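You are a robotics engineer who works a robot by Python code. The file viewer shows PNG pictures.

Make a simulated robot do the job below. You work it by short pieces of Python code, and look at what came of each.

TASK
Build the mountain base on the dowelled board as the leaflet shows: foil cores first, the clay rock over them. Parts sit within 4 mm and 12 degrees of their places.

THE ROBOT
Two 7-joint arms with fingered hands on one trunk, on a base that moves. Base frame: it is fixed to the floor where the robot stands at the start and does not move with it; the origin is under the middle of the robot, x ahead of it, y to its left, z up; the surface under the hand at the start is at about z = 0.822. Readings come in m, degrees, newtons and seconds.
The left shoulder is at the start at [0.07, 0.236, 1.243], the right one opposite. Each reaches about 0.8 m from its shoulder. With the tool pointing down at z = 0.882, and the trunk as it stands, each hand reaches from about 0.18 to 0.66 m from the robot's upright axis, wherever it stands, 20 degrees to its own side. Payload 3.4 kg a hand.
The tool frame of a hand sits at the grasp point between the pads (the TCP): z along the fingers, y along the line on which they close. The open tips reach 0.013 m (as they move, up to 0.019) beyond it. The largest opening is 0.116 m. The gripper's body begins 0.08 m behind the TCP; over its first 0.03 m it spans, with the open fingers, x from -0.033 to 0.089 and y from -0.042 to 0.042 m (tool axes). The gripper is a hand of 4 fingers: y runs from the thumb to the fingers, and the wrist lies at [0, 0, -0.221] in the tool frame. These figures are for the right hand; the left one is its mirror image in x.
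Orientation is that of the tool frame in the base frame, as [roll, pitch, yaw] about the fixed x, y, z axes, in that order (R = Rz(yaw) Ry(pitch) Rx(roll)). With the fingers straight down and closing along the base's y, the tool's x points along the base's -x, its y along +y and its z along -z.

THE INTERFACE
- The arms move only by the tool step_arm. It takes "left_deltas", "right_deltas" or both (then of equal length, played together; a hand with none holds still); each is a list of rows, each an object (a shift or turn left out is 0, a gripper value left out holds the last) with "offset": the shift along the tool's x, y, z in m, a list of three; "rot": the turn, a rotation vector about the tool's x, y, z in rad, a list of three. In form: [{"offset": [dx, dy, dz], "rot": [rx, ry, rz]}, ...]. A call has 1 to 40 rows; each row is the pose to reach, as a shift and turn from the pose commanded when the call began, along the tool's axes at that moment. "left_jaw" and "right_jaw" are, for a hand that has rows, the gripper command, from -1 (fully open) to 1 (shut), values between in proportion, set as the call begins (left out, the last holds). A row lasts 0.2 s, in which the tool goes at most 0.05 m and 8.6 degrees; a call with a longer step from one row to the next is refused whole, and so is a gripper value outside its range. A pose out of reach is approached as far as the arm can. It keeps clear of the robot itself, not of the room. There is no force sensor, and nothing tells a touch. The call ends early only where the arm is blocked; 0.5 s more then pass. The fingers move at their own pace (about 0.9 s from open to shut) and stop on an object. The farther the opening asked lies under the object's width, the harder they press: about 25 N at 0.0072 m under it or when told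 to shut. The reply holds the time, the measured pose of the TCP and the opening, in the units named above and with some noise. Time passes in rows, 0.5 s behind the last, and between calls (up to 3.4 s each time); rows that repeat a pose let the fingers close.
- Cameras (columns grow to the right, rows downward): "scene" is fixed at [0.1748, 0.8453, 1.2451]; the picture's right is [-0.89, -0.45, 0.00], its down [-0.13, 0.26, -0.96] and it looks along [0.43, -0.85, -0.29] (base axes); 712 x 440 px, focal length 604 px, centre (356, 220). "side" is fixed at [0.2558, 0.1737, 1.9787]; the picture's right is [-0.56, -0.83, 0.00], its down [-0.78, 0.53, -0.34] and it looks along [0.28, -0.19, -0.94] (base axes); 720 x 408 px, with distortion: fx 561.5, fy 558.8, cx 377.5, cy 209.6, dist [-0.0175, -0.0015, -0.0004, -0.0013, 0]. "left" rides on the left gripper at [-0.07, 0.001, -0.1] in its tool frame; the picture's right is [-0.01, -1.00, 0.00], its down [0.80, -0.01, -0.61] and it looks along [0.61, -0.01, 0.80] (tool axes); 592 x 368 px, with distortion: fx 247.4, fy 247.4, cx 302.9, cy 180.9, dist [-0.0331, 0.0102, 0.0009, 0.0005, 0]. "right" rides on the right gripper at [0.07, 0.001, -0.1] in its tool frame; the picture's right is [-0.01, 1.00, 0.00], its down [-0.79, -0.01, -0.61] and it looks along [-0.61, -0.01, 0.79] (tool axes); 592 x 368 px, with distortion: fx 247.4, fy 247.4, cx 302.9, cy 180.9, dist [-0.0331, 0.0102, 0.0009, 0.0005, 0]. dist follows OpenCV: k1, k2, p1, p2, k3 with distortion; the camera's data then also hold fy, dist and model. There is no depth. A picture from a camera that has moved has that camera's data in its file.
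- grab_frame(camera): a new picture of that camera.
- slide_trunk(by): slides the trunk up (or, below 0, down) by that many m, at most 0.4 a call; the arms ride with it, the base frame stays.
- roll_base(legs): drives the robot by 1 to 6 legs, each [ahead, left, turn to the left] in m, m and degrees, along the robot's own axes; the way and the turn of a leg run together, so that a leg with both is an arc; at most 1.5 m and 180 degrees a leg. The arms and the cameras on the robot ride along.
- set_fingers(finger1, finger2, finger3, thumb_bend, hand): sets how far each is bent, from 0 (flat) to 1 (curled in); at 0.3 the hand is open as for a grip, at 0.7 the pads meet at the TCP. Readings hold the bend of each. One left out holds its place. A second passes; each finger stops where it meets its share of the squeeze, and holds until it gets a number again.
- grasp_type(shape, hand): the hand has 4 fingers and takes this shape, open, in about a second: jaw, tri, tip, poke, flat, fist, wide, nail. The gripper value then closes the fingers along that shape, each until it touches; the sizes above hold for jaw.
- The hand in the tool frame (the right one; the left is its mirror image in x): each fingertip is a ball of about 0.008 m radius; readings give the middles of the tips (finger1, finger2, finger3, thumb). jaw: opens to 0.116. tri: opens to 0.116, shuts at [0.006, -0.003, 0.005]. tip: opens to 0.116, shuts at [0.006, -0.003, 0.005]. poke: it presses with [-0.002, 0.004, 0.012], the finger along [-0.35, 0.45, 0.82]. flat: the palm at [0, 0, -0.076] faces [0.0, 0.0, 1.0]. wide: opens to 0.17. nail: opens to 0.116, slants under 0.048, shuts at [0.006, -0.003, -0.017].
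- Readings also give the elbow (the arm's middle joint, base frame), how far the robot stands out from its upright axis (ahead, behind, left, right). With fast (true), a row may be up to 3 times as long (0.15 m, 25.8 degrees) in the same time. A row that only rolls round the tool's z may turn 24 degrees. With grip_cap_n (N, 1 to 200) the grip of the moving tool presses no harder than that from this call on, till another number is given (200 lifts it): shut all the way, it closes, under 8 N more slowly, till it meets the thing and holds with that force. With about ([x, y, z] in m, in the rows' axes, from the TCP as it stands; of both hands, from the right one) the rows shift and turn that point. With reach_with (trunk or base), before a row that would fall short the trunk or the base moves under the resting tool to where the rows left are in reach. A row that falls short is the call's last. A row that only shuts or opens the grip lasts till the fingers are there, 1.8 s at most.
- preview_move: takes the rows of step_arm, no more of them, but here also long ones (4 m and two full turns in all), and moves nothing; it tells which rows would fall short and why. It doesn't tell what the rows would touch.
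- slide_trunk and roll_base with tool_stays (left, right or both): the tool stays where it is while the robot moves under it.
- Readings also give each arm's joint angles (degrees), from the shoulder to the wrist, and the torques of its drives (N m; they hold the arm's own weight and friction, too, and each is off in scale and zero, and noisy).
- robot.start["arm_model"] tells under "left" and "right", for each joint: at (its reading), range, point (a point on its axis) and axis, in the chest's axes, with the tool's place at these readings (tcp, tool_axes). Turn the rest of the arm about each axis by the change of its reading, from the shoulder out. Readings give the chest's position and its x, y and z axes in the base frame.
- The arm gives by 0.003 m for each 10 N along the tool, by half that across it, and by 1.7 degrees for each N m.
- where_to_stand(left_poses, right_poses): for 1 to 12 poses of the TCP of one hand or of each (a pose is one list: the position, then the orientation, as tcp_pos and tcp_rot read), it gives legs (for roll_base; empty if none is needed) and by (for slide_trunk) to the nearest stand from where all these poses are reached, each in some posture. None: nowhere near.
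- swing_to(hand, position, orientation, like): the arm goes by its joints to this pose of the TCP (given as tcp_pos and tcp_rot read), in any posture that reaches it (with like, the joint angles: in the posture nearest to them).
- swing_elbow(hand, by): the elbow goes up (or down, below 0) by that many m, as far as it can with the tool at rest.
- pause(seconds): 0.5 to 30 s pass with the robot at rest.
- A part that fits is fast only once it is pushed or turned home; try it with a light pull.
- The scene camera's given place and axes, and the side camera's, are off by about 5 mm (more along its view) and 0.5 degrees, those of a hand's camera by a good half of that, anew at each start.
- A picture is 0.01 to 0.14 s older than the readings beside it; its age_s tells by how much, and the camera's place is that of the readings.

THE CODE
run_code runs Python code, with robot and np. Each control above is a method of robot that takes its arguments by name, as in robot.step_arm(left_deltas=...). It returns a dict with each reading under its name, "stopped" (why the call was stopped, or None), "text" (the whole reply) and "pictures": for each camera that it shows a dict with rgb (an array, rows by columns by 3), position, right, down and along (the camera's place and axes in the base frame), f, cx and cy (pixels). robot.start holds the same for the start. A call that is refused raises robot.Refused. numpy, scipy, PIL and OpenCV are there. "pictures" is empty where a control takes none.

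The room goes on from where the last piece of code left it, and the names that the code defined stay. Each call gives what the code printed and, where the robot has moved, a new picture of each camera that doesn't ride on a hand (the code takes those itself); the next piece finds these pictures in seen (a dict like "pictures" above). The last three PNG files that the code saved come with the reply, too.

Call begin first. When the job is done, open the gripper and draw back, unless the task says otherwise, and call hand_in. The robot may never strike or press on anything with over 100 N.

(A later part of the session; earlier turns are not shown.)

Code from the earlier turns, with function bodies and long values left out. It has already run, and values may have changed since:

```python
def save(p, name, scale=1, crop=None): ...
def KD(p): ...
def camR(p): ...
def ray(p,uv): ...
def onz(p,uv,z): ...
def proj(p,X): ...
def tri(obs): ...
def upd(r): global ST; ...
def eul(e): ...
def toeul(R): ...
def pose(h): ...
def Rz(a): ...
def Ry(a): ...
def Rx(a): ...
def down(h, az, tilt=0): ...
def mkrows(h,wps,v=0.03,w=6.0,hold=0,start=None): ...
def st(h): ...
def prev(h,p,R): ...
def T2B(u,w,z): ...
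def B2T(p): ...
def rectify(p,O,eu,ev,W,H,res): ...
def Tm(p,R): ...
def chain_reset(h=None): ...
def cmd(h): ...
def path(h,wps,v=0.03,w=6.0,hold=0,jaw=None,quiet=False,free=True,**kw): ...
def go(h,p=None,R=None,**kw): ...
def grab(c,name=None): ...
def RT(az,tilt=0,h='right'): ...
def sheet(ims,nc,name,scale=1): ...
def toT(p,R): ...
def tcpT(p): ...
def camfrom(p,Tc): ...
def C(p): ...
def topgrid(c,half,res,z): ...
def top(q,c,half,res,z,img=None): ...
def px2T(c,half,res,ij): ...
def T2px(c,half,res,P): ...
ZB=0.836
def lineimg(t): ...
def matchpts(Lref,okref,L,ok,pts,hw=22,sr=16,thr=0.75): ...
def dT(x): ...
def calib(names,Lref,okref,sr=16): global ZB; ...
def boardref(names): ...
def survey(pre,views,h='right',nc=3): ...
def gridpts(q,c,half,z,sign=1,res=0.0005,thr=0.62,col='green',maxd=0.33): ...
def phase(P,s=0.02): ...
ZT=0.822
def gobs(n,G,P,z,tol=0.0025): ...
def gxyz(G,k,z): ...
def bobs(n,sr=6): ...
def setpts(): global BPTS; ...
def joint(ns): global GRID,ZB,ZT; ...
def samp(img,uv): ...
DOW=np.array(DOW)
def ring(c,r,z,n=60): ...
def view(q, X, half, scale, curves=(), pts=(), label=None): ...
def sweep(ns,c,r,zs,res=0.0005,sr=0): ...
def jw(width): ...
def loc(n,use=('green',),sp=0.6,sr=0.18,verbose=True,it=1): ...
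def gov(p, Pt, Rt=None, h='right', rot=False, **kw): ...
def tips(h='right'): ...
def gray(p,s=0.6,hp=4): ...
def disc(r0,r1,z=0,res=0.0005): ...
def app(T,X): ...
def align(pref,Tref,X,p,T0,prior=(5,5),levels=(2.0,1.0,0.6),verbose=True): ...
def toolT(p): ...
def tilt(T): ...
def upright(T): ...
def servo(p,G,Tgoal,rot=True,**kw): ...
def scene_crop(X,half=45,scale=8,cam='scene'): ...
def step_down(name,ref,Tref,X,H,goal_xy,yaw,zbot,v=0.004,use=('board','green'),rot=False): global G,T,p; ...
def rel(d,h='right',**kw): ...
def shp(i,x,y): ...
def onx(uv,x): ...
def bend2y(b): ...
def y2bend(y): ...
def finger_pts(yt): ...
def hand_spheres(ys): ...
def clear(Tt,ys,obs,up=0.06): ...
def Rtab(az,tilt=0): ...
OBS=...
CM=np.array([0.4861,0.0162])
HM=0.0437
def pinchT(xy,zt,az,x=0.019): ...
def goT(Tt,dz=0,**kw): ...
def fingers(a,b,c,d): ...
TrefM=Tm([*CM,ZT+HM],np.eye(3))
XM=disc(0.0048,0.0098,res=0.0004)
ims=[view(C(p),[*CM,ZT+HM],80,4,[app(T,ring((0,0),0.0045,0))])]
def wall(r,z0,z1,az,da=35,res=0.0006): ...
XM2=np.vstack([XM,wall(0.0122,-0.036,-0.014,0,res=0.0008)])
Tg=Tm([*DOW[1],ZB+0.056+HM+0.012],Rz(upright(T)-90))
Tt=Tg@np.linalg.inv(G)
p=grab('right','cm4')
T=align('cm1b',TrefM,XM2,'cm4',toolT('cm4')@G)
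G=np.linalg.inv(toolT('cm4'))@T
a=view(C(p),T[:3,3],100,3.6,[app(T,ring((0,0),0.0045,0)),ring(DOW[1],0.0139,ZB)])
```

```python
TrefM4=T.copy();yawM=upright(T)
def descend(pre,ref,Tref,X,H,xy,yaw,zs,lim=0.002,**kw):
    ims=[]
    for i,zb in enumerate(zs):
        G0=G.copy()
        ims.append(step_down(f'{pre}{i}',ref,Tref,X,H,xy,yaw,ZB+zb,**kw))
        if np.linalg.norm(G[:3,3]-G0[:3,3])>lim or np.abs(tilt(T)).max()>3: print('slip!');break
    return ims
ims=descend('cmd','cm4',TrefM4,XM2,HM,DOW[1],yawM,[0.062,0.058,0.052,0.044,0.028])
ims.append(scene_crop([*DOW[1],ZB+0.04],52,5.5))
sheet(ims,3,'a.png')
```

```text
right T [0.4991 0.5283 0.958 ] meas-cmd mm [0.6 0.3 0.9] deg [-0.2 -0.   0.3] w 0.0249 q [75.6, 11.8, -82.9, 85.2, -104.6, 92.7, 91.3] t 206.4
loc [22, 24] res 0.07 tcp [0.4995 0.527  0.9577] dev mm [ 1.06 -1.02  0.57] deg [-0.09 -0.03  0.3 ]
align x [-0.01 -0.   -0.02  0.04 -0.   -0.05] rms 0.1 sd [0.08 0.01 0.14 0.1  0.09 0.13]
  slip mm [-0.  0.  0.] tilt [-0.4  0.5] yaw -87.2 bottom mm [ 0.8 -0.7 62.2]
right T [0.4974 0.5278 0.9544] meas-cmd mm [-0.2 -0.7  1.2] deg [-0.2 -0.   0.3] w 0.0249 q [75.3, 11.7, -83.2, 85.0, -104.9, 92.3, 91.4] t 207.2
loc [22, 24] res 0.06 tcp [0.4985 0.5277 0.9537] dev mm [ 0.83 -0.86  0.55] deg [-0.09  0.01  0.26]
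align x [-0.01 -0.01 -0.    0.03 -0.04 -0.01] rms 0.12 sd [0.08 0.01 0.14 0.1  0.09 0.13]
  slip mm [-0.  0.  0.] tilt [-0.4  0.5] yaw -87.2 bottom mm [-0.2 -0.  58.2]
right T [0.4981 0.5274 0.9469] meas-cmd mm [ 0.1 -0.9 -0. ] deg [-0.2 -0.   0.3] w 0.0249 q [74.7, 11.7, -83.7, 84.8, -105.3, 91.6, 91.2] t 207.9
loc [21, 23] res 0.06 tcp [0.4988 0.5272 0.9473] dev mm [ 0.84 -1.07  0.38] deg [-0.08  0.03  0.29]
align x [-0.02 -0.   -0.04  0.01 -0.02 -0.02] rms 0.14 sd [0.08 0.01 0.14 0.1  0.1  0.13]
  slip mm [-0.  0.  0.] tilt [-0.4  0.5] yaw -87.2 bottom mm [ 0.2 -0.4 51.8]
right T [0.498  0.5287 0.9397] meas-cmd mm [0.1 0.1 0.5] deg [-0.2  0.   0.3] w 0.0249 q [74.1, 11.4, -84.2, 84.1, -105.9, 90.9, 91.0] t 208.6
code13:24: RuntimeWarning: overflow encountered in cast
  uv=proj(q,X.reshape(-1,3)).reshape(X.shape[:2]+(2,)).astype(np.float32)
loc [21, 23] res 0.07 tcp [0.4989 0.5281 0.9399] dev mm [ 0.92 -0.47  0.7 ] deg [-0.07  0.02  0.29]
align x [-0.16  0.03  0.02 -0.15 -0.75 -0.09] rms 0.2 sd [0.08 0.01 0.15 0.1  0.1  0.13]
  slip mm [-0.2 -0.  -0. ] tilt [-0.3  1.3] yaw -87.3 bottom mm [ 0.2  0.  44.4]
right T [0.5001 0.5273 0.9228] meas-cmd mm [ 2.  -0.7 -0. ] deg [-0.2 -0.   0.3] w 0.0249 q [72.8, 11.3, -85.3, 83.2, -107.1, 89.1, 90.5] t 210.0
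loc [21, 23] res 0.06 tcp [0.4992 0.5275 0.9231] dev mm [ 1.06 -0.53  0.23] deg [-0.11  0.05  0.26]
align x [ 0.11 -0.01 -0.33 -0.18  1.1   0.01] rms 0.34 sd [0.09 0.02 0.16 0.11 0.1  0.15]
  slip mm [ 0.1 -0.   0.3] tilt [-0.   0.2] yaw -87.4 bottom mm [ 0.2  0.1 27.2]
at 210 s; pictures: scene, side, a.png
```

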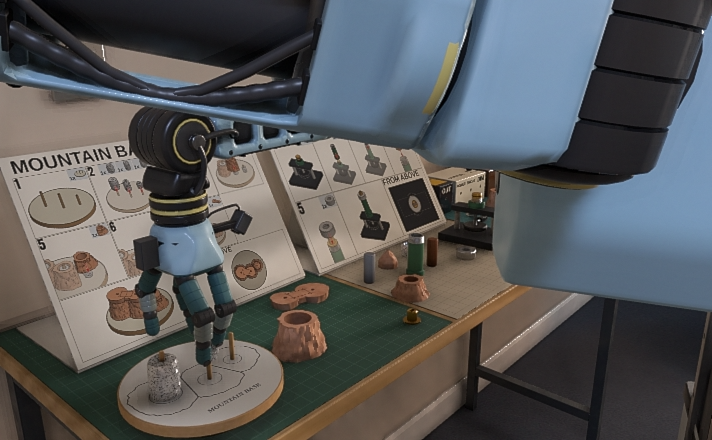

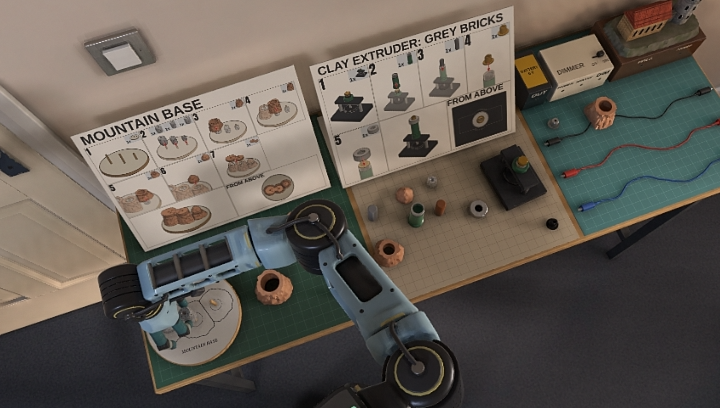

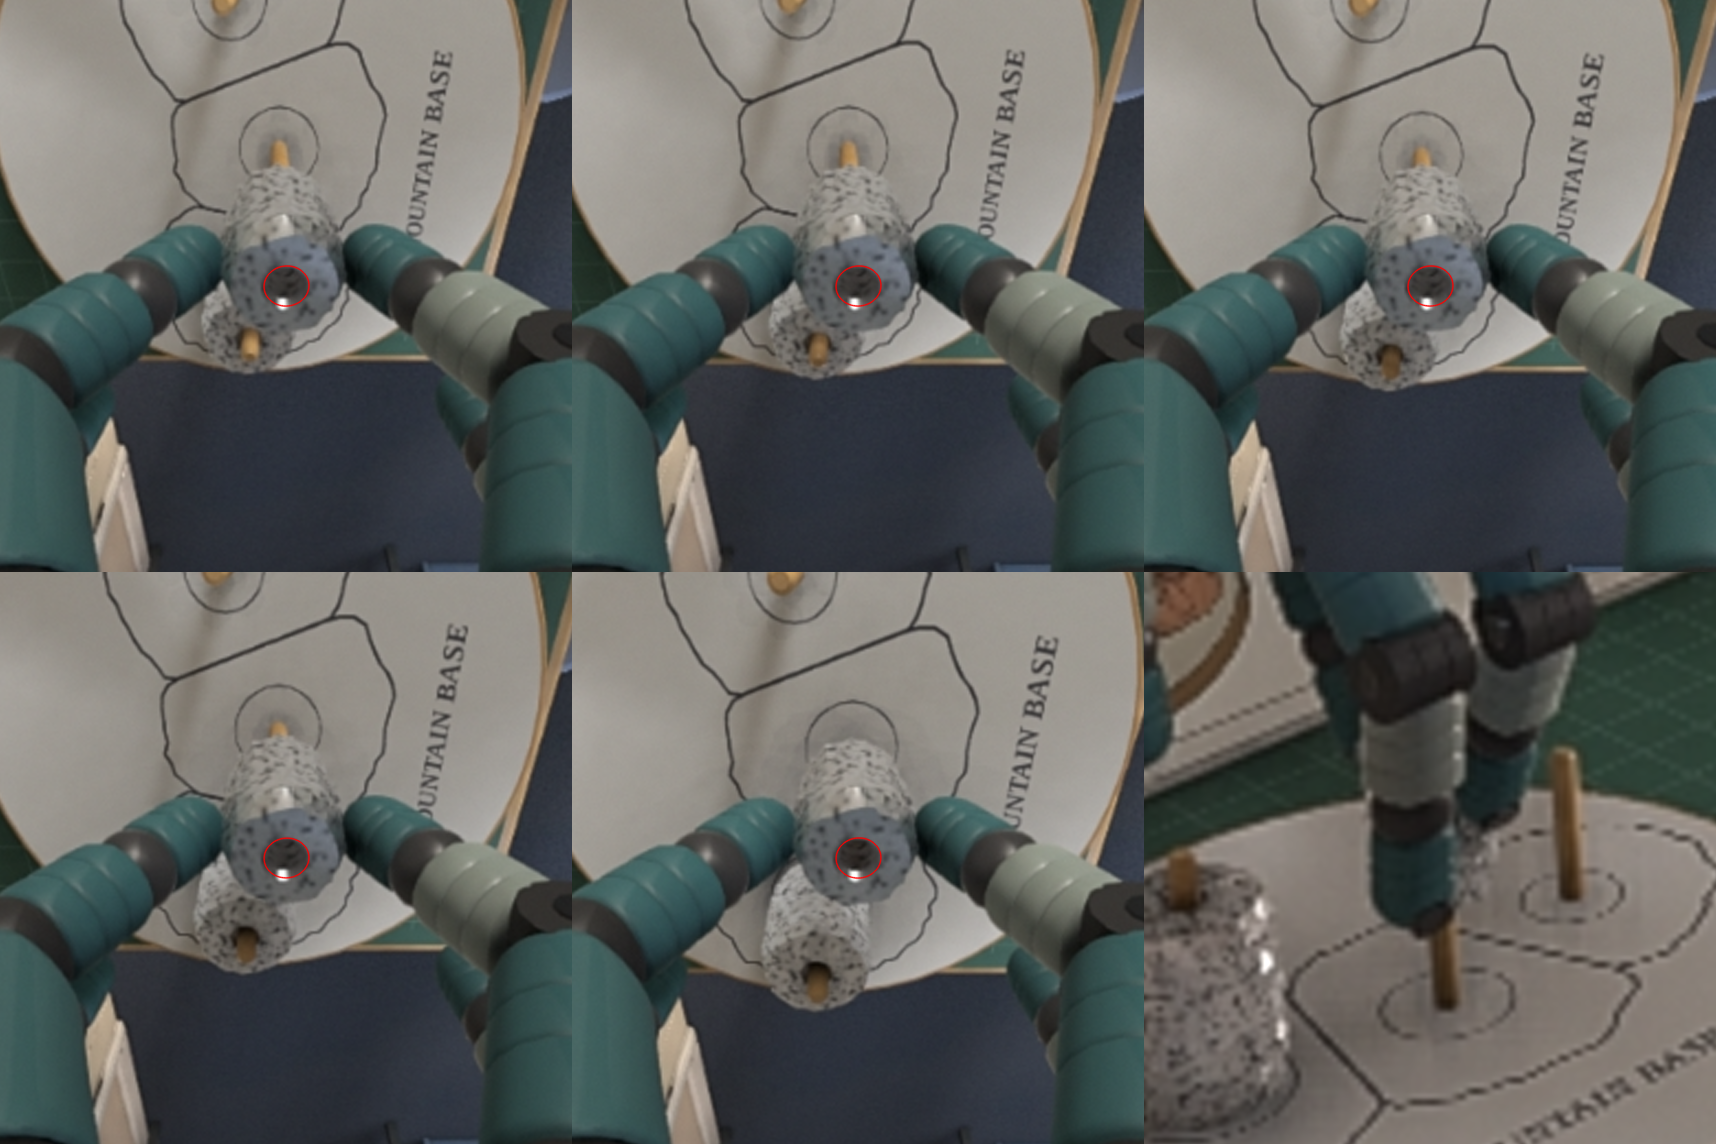

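```python
ims=descend('cme','cm4',TrefM4,XM2,HM,DOW[1],yawM,[0.014,-0.0005],lim=0.003)
fingers(0.52,None,None,0.52);upd(robot.pause(seconds=0.5));tips()
p=grab('right','cm8');loc(p,('board','green'));ims.append(view(C(p),[*DOW[1],ZB+HM],130,2.2,[ring(DOW[1],0.0045,ZB+HM),ring(DOW[1],0.011,ZB+HM)]))
rel([0,0,0.075],v=0.012)
ims.append(scene_crop([*DOW[1],ZB+0.03],52,5.5))
sheet(ims,2,'a.png')
CS_=np.array([0.6212,-0.050]);HS=0.026
O2={k:v for k,v in OBS.items() if k!='coreS'};O2['nut']=(0.53,-0.125,0.022,ZT+0.018)
for x in(0.019,-0.019):
  for az in range(-15,300,15):
    for idle in (0.066,0.04,0.02):
        ys=[0.027,idle,idle,0.027] if x>0 else [idle,0.027,0.027,idle]
        c=clear(pinchT(CS_,ZT+0.017,az,x),ys,O2)
        if min(c.values())>=14: print(x,az,idle,c)
```

```text
right T [0.4982 0.5256 0.9094] meas-cmd mm [ 0.3 -2.2 -0.2] deg [-0.2 -0.   0.3] w 0.0251 q [71.7, 11.3, -86.2, 82.6, -108.0, 87.8, 90.3] t 211.2
loc [19, 23] res 0.08 tcp [0.4986 0.5268 0.9102] dev mm [ 0.73 -0.95  0.61] deg [-0.06 -0.    0.29]
align x [ 0.01 -0.12  0.09  0.5   0.26 -0.  ] rms 0.49 sd [0.1  0.02 0.18 0.13 0.12 0.17]
  slip mm [ 0.   0.1 -0.1] tilt [-0.6 -0.1] yaw -87.3 bottom mm [-0.  -0.4 14.4]
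right T [0.4974 0.5275 0.8947] meas-cmd mm [-0.7 -0.6  0.1] deg [-0.2 -0.   0.2] w 0.025 q [70.4, 10.8, -87.1, 81.2, -109.0, 86.2, 89.7] t 212.5
loc [19, 22] res 0.08 tcp [0.499  0.5274 0.8952] dev mm [ 0.93 -0.76  0.51] deg [-0.03 -0.01  0.27]
align x [-0.09 -0.    0.01 -1.74  5.4   0.97] rms 0.9 sd [0.11 0.02 0.22 0.11 0.12 0.16]
  slip mm [-0.1  0.  -0. ] tilt [ 1.4 -5.4] yaw -86.3 bottom mm [-1.2  4.3 -0.4]
slip!
0.0531 [0.52, 0.42, 0.42, 0.52] [[19.3, 34.3, 6.3], [-19.7, 49.5, 4.0], [-19.5, -49.3, 5.8], [19.4, -33.4, 4.7]]
0.0531 [0.52, 0.42, 0.42, 0.52] [[19.4, 33.9, 5.5], [-19.7, 49.5, 4.0], [-19.5, -49.3, 5.8], [19.4, -33.4, 4.7]]
loc [19, 18] res 0.07 tcp [0.499  0.5272 0.8951] dev mm [ 0.93 -0.93  0.47] deg [-0.03 -0.01  0.27]
right T [0.4974 0.5273 0.9689] meas-cmd mm [-0.5 -0.7 -0.7] deg [-0.1 -0.1 -0.3] w 0.0532 q [76.6, 11.8, -82.2, 85.8, -103.7, 93.9, 92.3] t 216.3
at 216 s; pictures: scene, side, a.png
```

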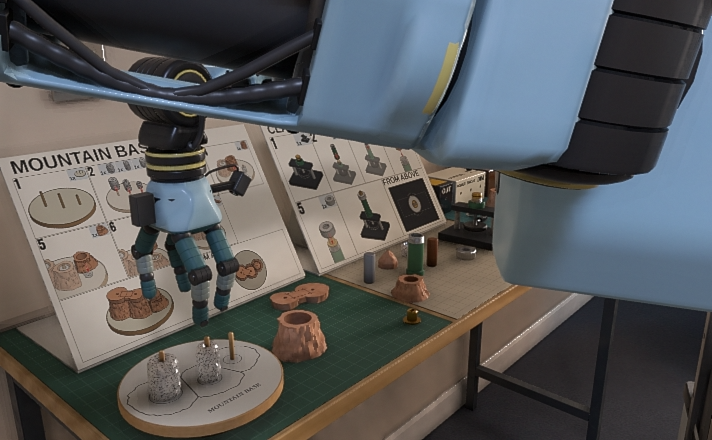

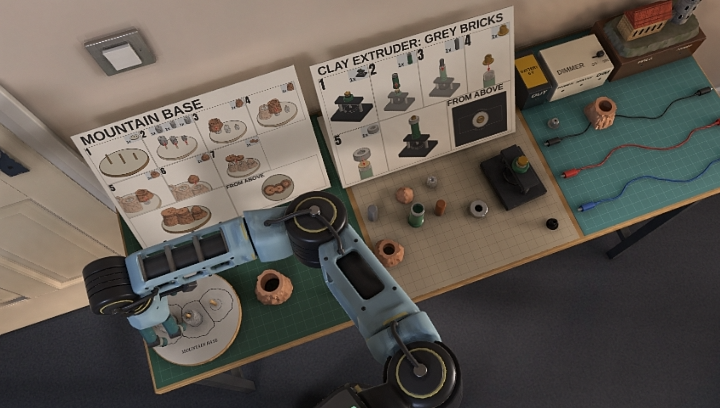

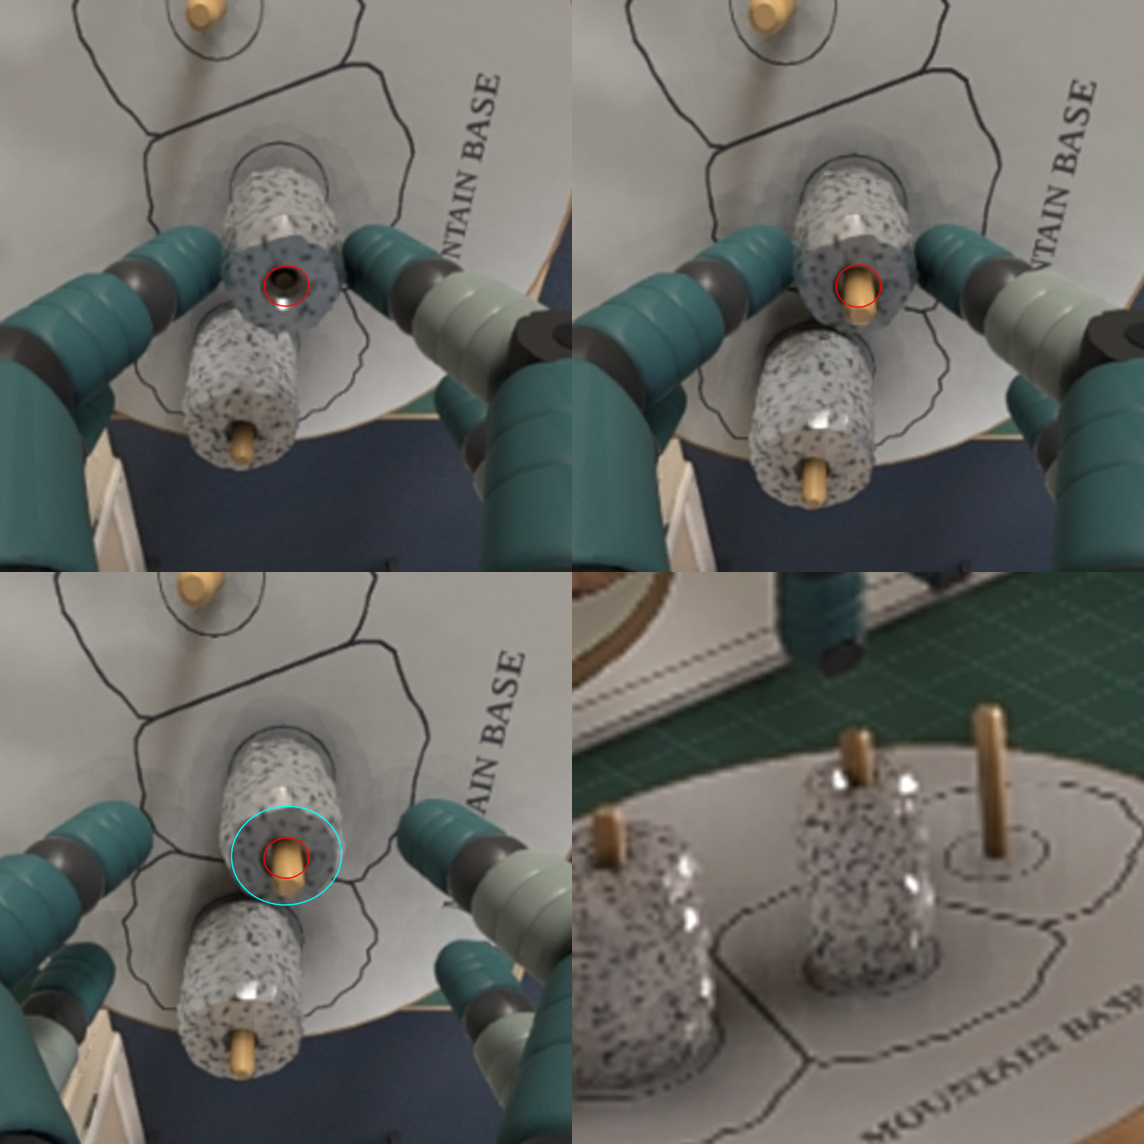

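```python
L=[]
for x in(0.019,-0.019):
  for az in range(-15,300,10):
    for idle in (0.066,0.04,0.027,0.015):
        ys=[0.027,idle,idle,0.027] if x>0 else [idle,0.027,0.027,idle]
        c=clear(pinchT(CS_,ZT+0.017,az,x),ys,O2);L.append((min(c.values()),x,az,idle,c))
L.sort(key=lambda a:-a[0])
for l in L[:14]: print(l)
sheet([top(C(n),(0.58,-0.03),0.16,0.0005,ZT) for n in ['t2','t3','t7']],3,'a.png')
```

```text
(15, -0.019, 145, 0.015, {'barrel': 65, 'orange': 43, 'grey': 99, 'rockS': 135, 'peak': 16, 'nut': 45, 'leaflet': 15})
(14, 0.019, 295, 0.015, {'barrel': 37, 'orange': 16, 'grey': 91, 'rockS': 115, 'peak': 35, 'nut': 43, 'leaflet': 14})
(14, -0.019, 115, 0.015, {'barrel': 56, 'orange': 16, 'grey': 126, 'rockS': 137, 'peak': 35, 'nut': 43, 'leaflet': 14})
(13, -0.019, 125, 0.015, {'barrel': 63, 'orange': 26, 'grey': 117, 'rockS': 145, 'peak': 29, 'nut': 42, 'leaflet': 13})
(13, -0.019, 135, 0.015, {'barrel': 68, 'orange': 35, 'grey': 108, 'rockS': 143, 'peak': 23, 'nut': 43, 'leaflet': 13})
(13, -0.019, 145, 0.027, {'barrel': 65, 'orange': 43, 'grey': 99, 'rockS': 135, 'peak': 16, 'nut': 45, 'leaflet': 13})
(10, 0.019, 295, 0.027, {'barrel': 37, 'orange': 16, 'grey': 91, 'rockS': 115, 'peak': 35, 'nut': 40, 'leaflet': 10})
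(10, -0.019, 115, 0.027, {'barrel': 56, 'orange': 16, 'grey': 126, 'rockS': 137, 'peak': 35, 'nut': 40, 'leaflet': 10})
(10, -0.019, 125, 0.027, {'barrel': 63, 'orange': 26, 'grey': 117, 'rockS': 145, 'peak': 29, 'nut': 42, 'leaflet': 10})
(10, -0.019, 135, 0.027, {'barrel': 68, 'orange': 35, 'grey': 108, 'rockS': 143, 'peak': 23, 'nut': 43, 'leaflet': 10})
(10, -0.019, 155, 0.027, {'barrel': 58, 'orange': 49, 'grey': 91, 'rockS': 126, 'peak': 10, 'nut': 49, 'leaflet': 14})
(10, -0.019, 155, 0.015, {'barrel': 58, 'orange': 49, 'grey': 91, 'rockS': 126, 'peak': 10, 'nut': 49, 'leaflet': 17})
(9, 0.019, 295, 0.04, {'barrel': 37, 'orange': 16, 'grey': 91, 'rockS': 115, 'peak': 35, 'nut': 38, 'leaflet': 9})
(9, -0.019, 115, 0.04, {'barrel': 56, 'orange': 16, 'grey': 126, 'rockS': 137, 'peak': 35, 'nut': 38, 'leaflet': 9})
at 216 s; pictures: a.png
```

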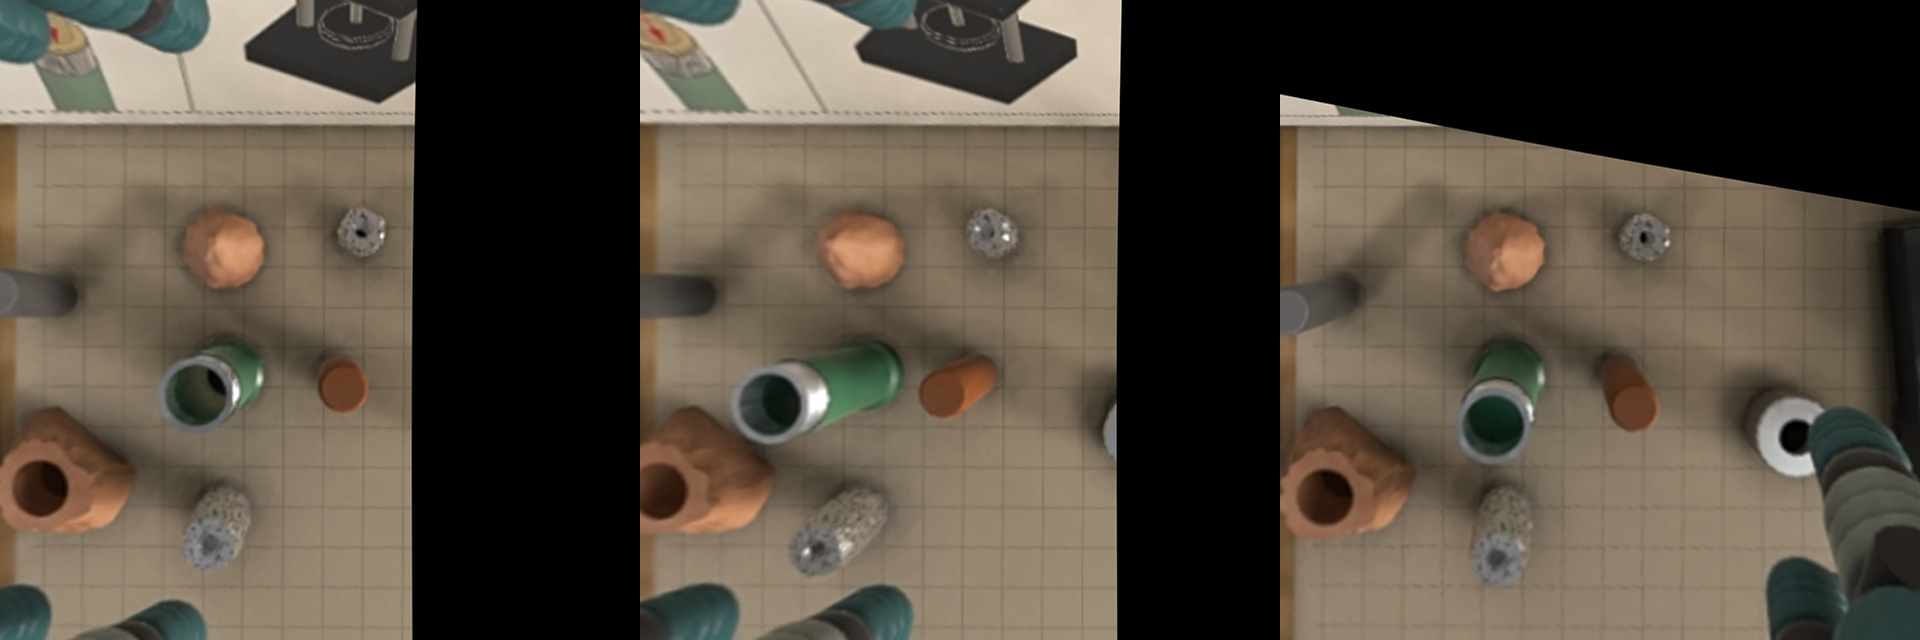

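```python
def clear(Tt,ys,obs):
    S=hand_spheres(ys);res={};P=app(Tt,S[:,:3])
    for k,(u,w,r,zt) in obs.items():
        dr=np.hypot(P[:,0]-u,P[:,1]-w)-r;dz=P[:,2]-zt
        d=np.where((dr>0)&(dz>0),np.hypot(dr,dz),np.maximum(dr,dz))-S[:,3]
        res[k]=round(d.min()*1e3)
    res['leaflet']=round((((0.676-P[:,0])*0.87+(P[:,2]-ZT)*0.49)-S[:,3]).min()*1e3)
    return res
def pinchT(xy,zt,az,x=0.019,tilt=0):
    R=Rtab(az,tilt);return Tm(np.array([*xy,zt])-R@np.array([x,0,0.005]),R)
O2['peak']=(0.615,0.0162,0.018,ZT+0.015);O2['peak2']=(0.615,0.0162,0.009,ZT+0.03);O2['stand']=(0.58,-0.26,0.085,ZT+0.09)
L=[]
for x in(0.019,-0.019):
 for ti in (-20,-10,0,10,20):
  if ti*x<0: continue
  for az in range(-20,310,5):
    for idle in (0.05,0.027,0.012):
        ys=[0.026,idle,idle,0.026] if x>0 else [idle,0.026,0.026,idle]
        Tt=pinchT(CS_,ZT+0.017,az,x,ti)
        c=clear(Tt,ys,O2);L.append((min(c.values()),x,ti,az,idle,c))
L.sort(key=lambda a:-a[0])
for l in [l for l in L if l[1]>0][:10]+[l for l in L if l[1]<0][:8]: print(l)
```

```text
(14, 0.019, 0, -20, 0.012, {'barrel': 38, 'orange': 51, 'grey': 87, 'rockS': 121, 'peak': 16, 'nut': 52, 'peak2': 16, 'stand': 63, 'leaflet': 14})
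(14, 0.019, 10, 165, 0.012, {'barrel': 20, 'orange': 14, 'grey': 75, 'rockS': 93, 'peak': 15, 'nut': 42, 'peak2': 14, 'stand': 61, 'leaflet': 17})
(14, 0.019, 10, 300, 0.012, {'barrel': 20, 'orange': 14, 'grey': 74, 'rockS': 94, 'peak': 33, 'nut': 45, 'peak2': 39, 'stand': 63, 'leaflet': 14})
(14, 0.019, 10, 305, 0.012, {'barrel': 19, 'orange': 19, 'grey': 77, 'rockS': 93, 'peak': 31, 'nut': 43, 'peak2': 36, 'stand': 61, 'leaflet': 14})
(13, 0.019, 0, -15, 0.012, {'barrel': 40, 'orange': 52, 'grey': 84, 'rockS': 117, 'peak': 15, 'nut': 56, 'peak2': 13, 'stand': 62, 'leaflet': 14})
(13, 0.019, 10, 20, 0.027, {'barrel': 15, 'orange': 33, 'grey': 74, 'rockS': 90, 'peak': 14, 'nut': 77, 'peak2': 13, 'stand': 68, 'leaflet': 13})
(13, 0.019, 10, 20, 0.012, {'barrel': 15, 'orange': 33, 'grey': 78, 'rockS': 90, 'peak': 14, 'nut': 77, 'peak2': 13, 'stand': 68, 'leaflet': 18})
(13, 0.019, 10, 170, 0.027, {'barrel': 16, 'orange': 23, 'grey': 69, 'rockS': 88, 'peak': 14, 'nut': 40, 'peak2': 13, 'stand': 62, 'leaflet': 16})
(13, 0.019, 10, 170, 0.012, {'barrel': 16, 'orange': 16, 'grey': 76, 'rockS': 91, 'peak': 14, 'nut': 43, 'peak2': 13, 'stand': 62, 'leaflet': 16})
(12, 0.019, 10, -20, 0.027, {'barrel': 24, 'orange': 41, 'grey': 83, 'rockS': 105, 'peak': 15, 'nut': 48, 'peak2': 12, 'stand': 59, 'leaflet': 13})
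(20, -0.019, -20, 135, 0.012, {'barrel': 36, 'orange': 20, 'grey': 93, 'rockS': 123, 'peak': 23, 'nut': 40, 'peak2': 24, 'stand': 64, 'leaflet': 21})
(20, -0.019, -20, 140, 0.012, {'barrel': 36, 'orange': 23, 'grey': 90, 'rockS': 121, 'peak': 21, 'nut': 40, 'peak2': 20, 'stand': 64, 'leaflet': 23})
(18, -0.019, -10, 150, 0.012, {'barrel': 50, 'orange': 40, 'grey': 89, 'rockS': 124, 'peak': 19, 'nut': 44, 'peak2': 18, 'stand': 63, 'leaflet': 18})
(17, -0.019, -20, 145, 0.012, {'barrel': 36, 'orange': 27, 'grey': 87, 'rockS': 120, 'peak': 19, 'nut': 40, 'peak2': 17, 'stand': 64, 'leaflet': 23})
(17, -0.019, -10, 145, 0.012, {'barrel': 52, 'orange': 36, 'grey': 93, 'rockS': 129, 'peak': 21, 'nut': 43, 'peak2': 21, 'stand': 62, 'leaflet': 17})
(16, -0.019, -20, -15, 0.012, {'barrel': 26, 'orange': 16, 'grey': 78, 'rockS': 100, 'peak': 16, 'nut': 49, 'peak2': 17, 'stand': 61, 'leaflet': 37})
(16, -0.019, -20, 130, 0.027, {'barrel': 36, 'orange': 16, 'grey': 96, 'rockS': 123, 'peak': 26, 'nut': 42, 'peak2': 28, 'stand': 60, 'leaflet': 16})
(16, -0.019, -20, 130, 0.012, {'barrel': 36, 'orange': 16, 'grey': 96, 'rockS': 123, 'peak': 26, 'nut': 42, 'peak2': 28, 'stand': 65, 'leaflet': 20})
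at 216 s; pictures: none, as the robot has not moved
```

```python
BOB=dict(coreL=(*DOW[0],0.0175,ZB+0.044),dL=(*DOW[0],0.003,ZB+0.056),coreM=(*DOW[1],0.0135,ZB+0.044),dM=(*DOW[1],0.003,ZB+0.056))
for az in(90,105,120): print(az,clear(pinchT(DOW[2],ZB+0.017,az,tilt=10),[0.031,0.05,0.05,0.031],BOB))
Tg=pinchT(CS_,ZT+0.018,170,tilt=10)
go('right',T2B(0.52,0.28,1.0),RT(110),jaw=jw(0.037),v=0.03)
goT(Tg,0.14,w=6)
goT(Tg,0.065,v=0.012,hold=1);tips()
p=grab('right','cs0');loc(p,('tan',))
print(clear(Tg,[0.0265]*4,O2))
save(p,'a.png',2)
save(view(C(p),[*CS_,ZT+HS],50,8,[ring(CS_,0.0045,ZT+HS),ring(CS_,0.0085,ZT+HS)]),'b.png')
```

```text
90 {'coreL': 50, 'dL': 64, 'coreM': 14, 'dM': 24, 'leaflet': 119}
105 {'coreL': 40, 'dL': 55, 'coreM': 26, 'dM': 37, 'leaflet': 125}
120 {'coreL': 25, 'dL': 39, 'coreM': 21, 'dM': 31, 'leaflet': 128}
right T [0.5203 0.278  1.0011] meas-cmd mm [ 0.2 -1.8  1. ] deg [ 0.1  0.1 -0.2] w 0.0372 q [74.2, 63.9, -75.5, 123.8, -95.7, 93.8, 58.6] t 219.1
right T [ 0.6027 -0.0489  0.9867] meas-cmd mm [-1.  -1.8 -1.8] deg [ 0.  -0.  -0.2] w 0.0372 q [65.7, 89.8, -70.9, 82.2, -85.5, 93.8, -68.0] t 222.5
right T [ 0.6038 -0.0469  0.9128] meas-cmd mm [ 0.2  0.1 -1.1] deg [ 0.1 -0.  -0.2] w 0.0372 q [58.6, 86.1, -75.4, 78.3, -84.8, 82.4, -69.5] t 224.4
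0.0372 [0.57, 0.58, 0.58, 0.57] [[19.1, 27.3, 3.2], [-18.9, 26.2, 4.5], [-18.6, -25.8, 4.6], [19.2, -27.1, 4.9]]
loc [65] res 0.08 tcp [ 0.6038 -0.0467  0.9134] dev mm [ 0.21  0.28 -0.56] deg [ 0.16  0.04 -0.21]
{'barrel': 16, 'orange': 23, 'grey': 69, 'rockS': 88, 'peak': 14, 'nut': 41, 'peak2': 13, 'stand': 62, 'leaflet': 16}
at 224 s; pictures: scene, side, a.png, b.png
```

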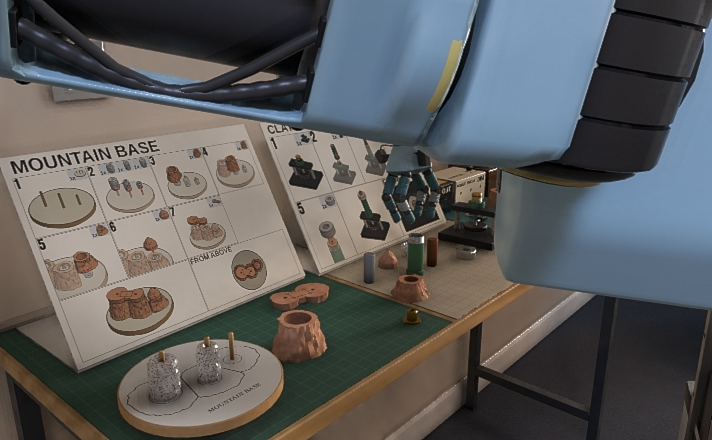

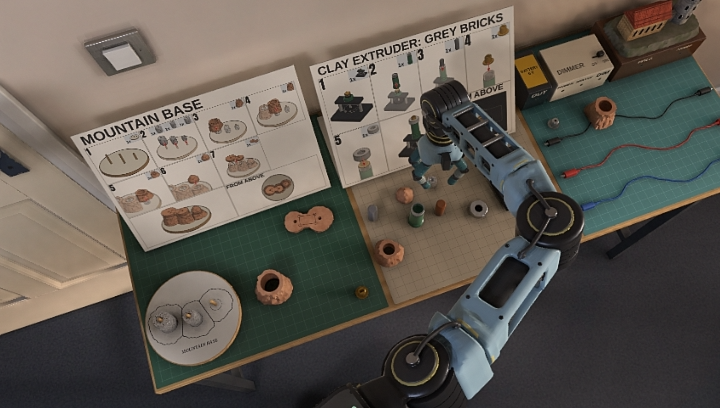

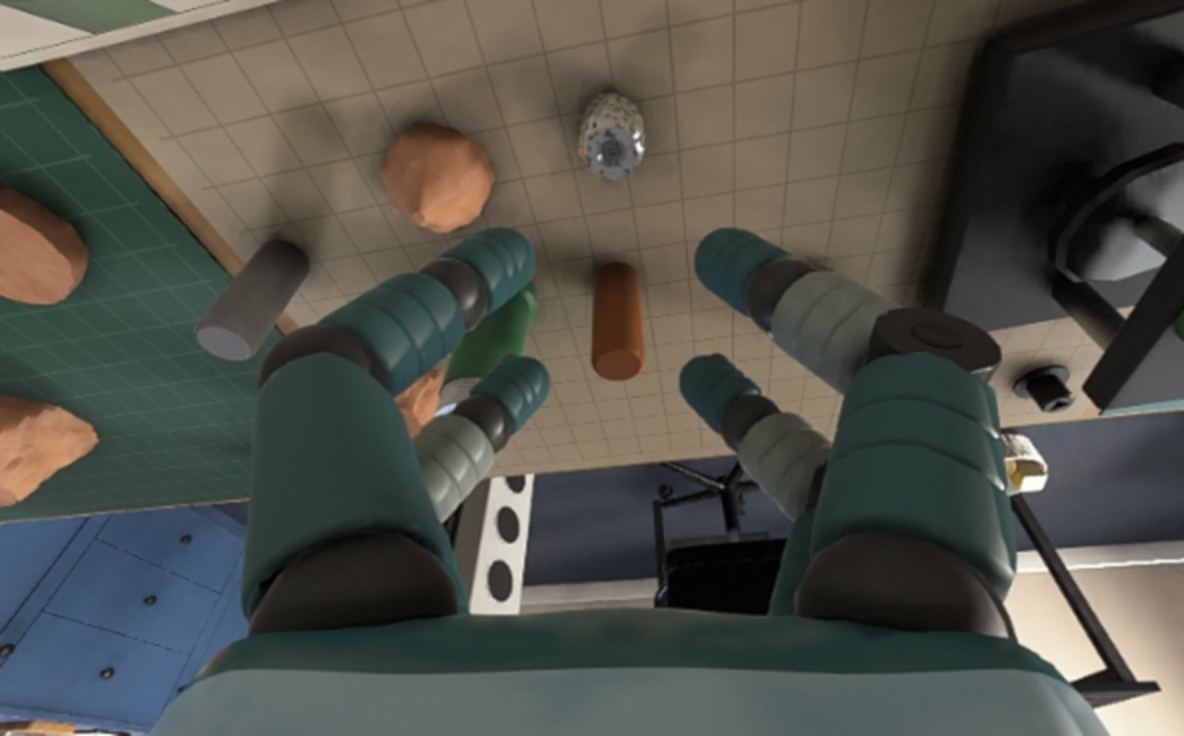

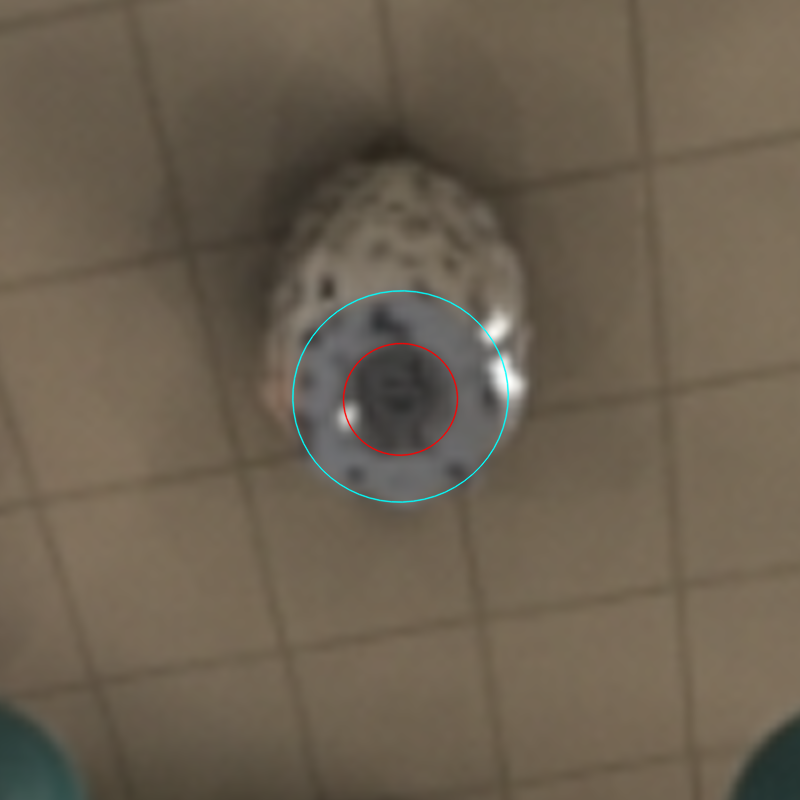

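```python
gov(p,Tg[:3,3]+[0,0,0.02],Tg[:3,:3],rot=True,v=0.008,hold=1)
p=grab('right','cs0b');loc(p,('tan',))
gov(p,Tg[:3,3],None,v=0.005,hold=2)
p=grab('right','cs1');loc(p,('tan',));print(Tg[:3,3])
fingers(0.605,None,None,0.605);upd(robot.pause(seconds=0.5));tips()
p=grab('right','cs1');loc(p,('tan',))
save(p,'a.png',2)
save(view(C(p),[*CS_,ZT+HS],60,7,[ring(CS_,0.0045,ZT+HS),ring(CS_,0.0085,ZT+HS)]),'b.png')
```

```text
right T [ 0.6038 -0.047   0.8694] meas-cmd mm [ 0.3  0.2 -0.1] deg [ 0.2  0.  -0. ] w 0.0372 q [54.6, 82.7, -77.4, 74.4, -84.6, 76.4, -70.9] t 226.4
loc [53] res 0.11 tcp [ 0.6032 -0.0467  0.8699] dev mm [-0.31  0.46  0.32] deg [0.09 0.06 0.01]
right T [ 0.6035 -0.0463  0.848 ] meas-cmd mm [-0.4  1.1 -0.4] deg [ 0.2  0.1 -0. ] w 0.0372 q [52.8, 80.3, -78.2, 71.4, -84.3, 73.8, -72.0] t 227.8
loc [49] res 0.12 tcp [ 0.6042 -0.0466  0.8483] dev mm [ 0.21  0.67 -0.07] deg [0.09 0.06 0.01]
[ 0.6036 -0.0469  0.849 ]
0.0305 [0.6, 0.58, 0.58, 0.6] [[19.3, 23.4, 3.5], [-18.9, 26.2, 4.5], [-18.6, -25.8, 4.6], [18.8, -23.5, 5.2]]
0.0305 [0.6, 0.58, 0.58, 0.6] [[19.3, 23.4, 3.5], [-18.9, 26.2, 4.5], [-18.6, -25.8, 4.6], [18.8, -23.5, 5.2]]
loc [48] res 0.14 tcp [ 0.6041 -0.0469  0.8485] dev mm [0.15 0.46 0.09] deg [ 0.07  0.04 -0.01]
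at 229 s; pictures: scene, side, a.png, b.png
```

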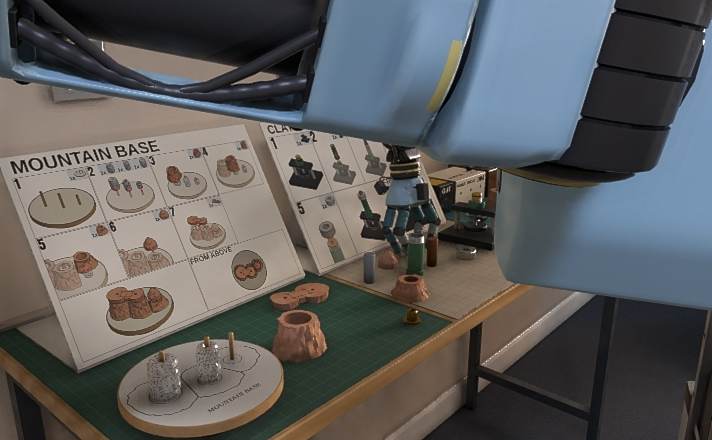

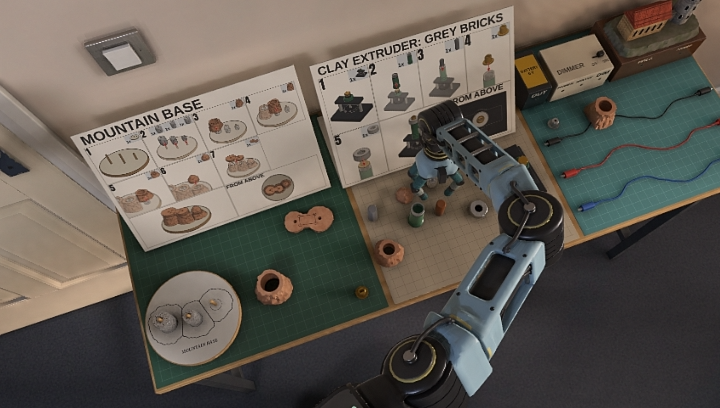

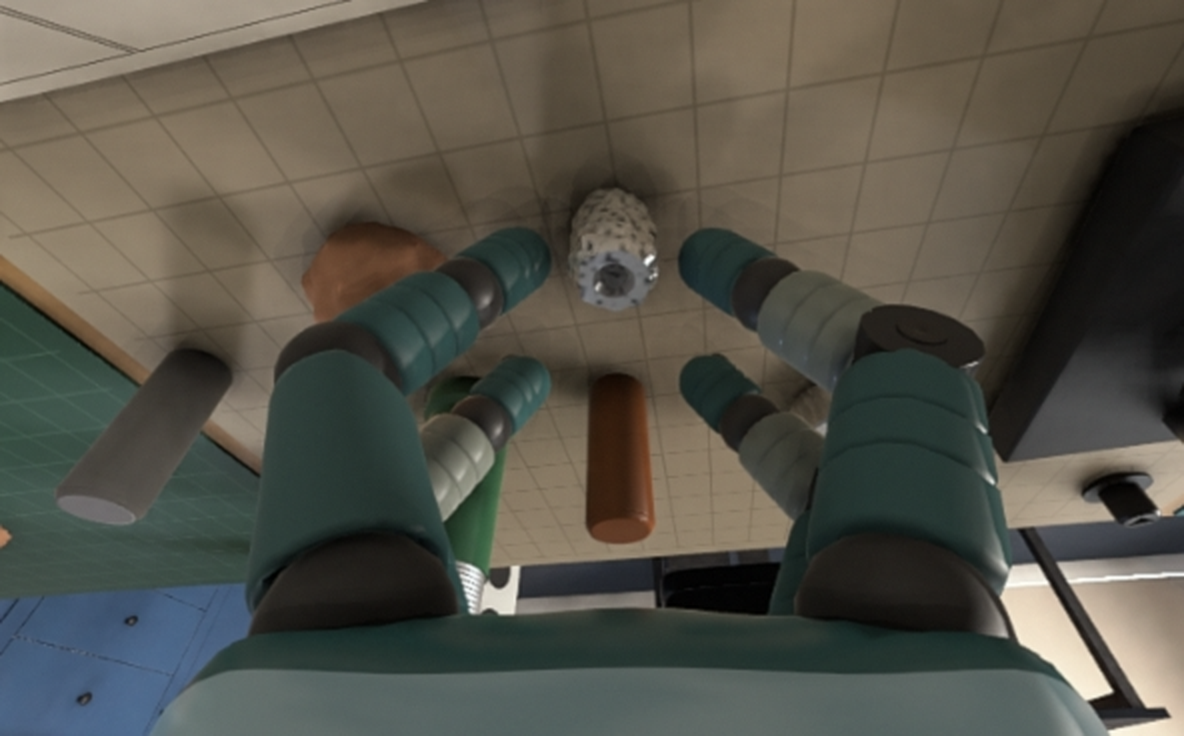

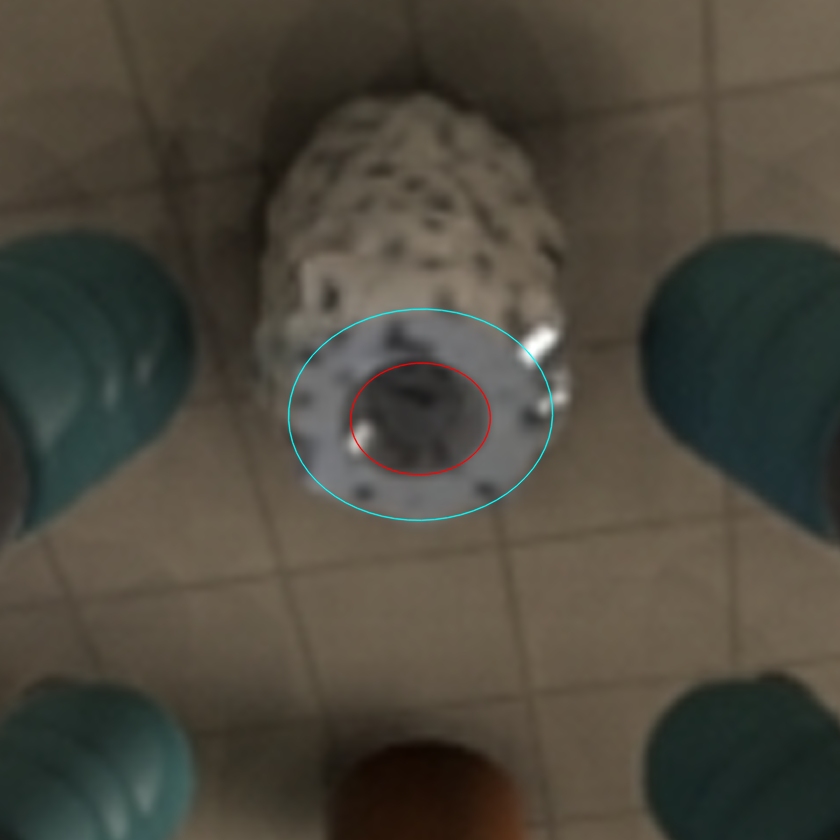

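```python
HS=0.0257
TrefS=Tm([*CS_,ZT+HS],np.eye(3));XS=np.vstack([disc(0.0042,0.0075,res=0.0004),wall(0.0098,-0.021,-0.006,-10,da=45,res=0.0005)])
fingers(0.635,None,None,0.635)
fingers(0.71,None,None,0.71);upd(robot.pause(seconds=1));tips()
p=grab('right','cs2');loc(p,('tan',))
T=align('cs1',TrefS,XS,'cs2',TrefS);print(T[:3,3],tilt(T));G=np.linalg.inv(toolT('cs2'))@T
ims=[view(C(p),[*CS_,ZT+HS],60,6,[app(T,ring((0,0),0.0045,0))])]
rel([0,0,0.015],v=0.005,hold=1);tips()
p=grab('right','cs3');loc(p,('tan',))
T=align('cs1',TrefS,XS,'cs3',toolT('cs3')@G);print(T[:3,3],tilt(T));G=np.linalg.inv(toolT('cs3'))@T;print(G)
ims.append(view(C(p),T[:3,3],60,6,[app(T,ring((0,0),0.0045,0))]))
sheet(ims,2,'a.png')
```

```text
0.0209 [0.64, 0.58, 0.58, 0.62] [[19.1, 16.1, 3.9], [-18.9, 26.2, 4.5], [-18.6, -25.8, 4.6], [18.0, -18.3, 4.3]]
0.0163 [0.59, 0.58, 0.58, 0.7] [[19.2, 23.1, 7.3], [-18.9, 26.2, 4.5], [-18.6, -25.8, 4.6], [17.3, -8.8, 5.3]]
0.0163 [0.59, 0.58, 0.58, 0.7] [[19.2, 23.1, 7.3], [-18.9, 26.2, 4.5], [-18.6, -25.8, 4.6], [16.5, -7.8, 5.1]]
loc [50] res 0.1 tcp [ 0.6041 -0.0468  0.8489] dev mm [0.11 0.53 0.49] deg [0.02 0.03 0.01]
align x [ 0.59 -0.1   3.65  5.03 23.93  9.29] rms 1.14 sd [0.32 0.05 0.42 0.15 0.32 0.32]
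[ 0.6218 -0.0501  0.8521] [23.5076 -2.9466]
right T [ 0.604  -0.0473  0.8641] meas-cmd mm [0.1 0.1 0.7] deg [ 0.1  0.  -0. ] w 0.0163 q [53.8, 81.9, -77.3, 73.5, -84.6, 75.6, -71.2] t 233.7
0.0163 [0.59, 0.58, 0.58, 0.7] [[19.2, 23.1, 7.3], [-18.9, 26.2, 4.5], [-18.6, -25.8, 4.6], [16.5, -7.8, 5.1]]
loc [55] res 0.11 tcp [ 0.6038 -0.0465  0.8633] dev mm [-0.1   0.89 -0.13] deg [ 0.06  0.01 -0.01]
align x [ -0.85   0.51   4.68  20.68 -15.8    0.4 ] rms 1.11 sd [0.13 0.05 0.57 0.33 0.34 0.33]
[ 0.6226 -0.0497  0.8712] [ 10.1777 -25.0363]
[[ 0.9602 -0.2635  0.093   0.0174]
 [-0.2783 -0.8726  0.4014 -0.    ]
 [-0.0246 -0.4113 -0.9112 -0.0111]
 [ 0.      0.      0.      1.    ]]
at 234 s; pictures: scene, side, a.png
```

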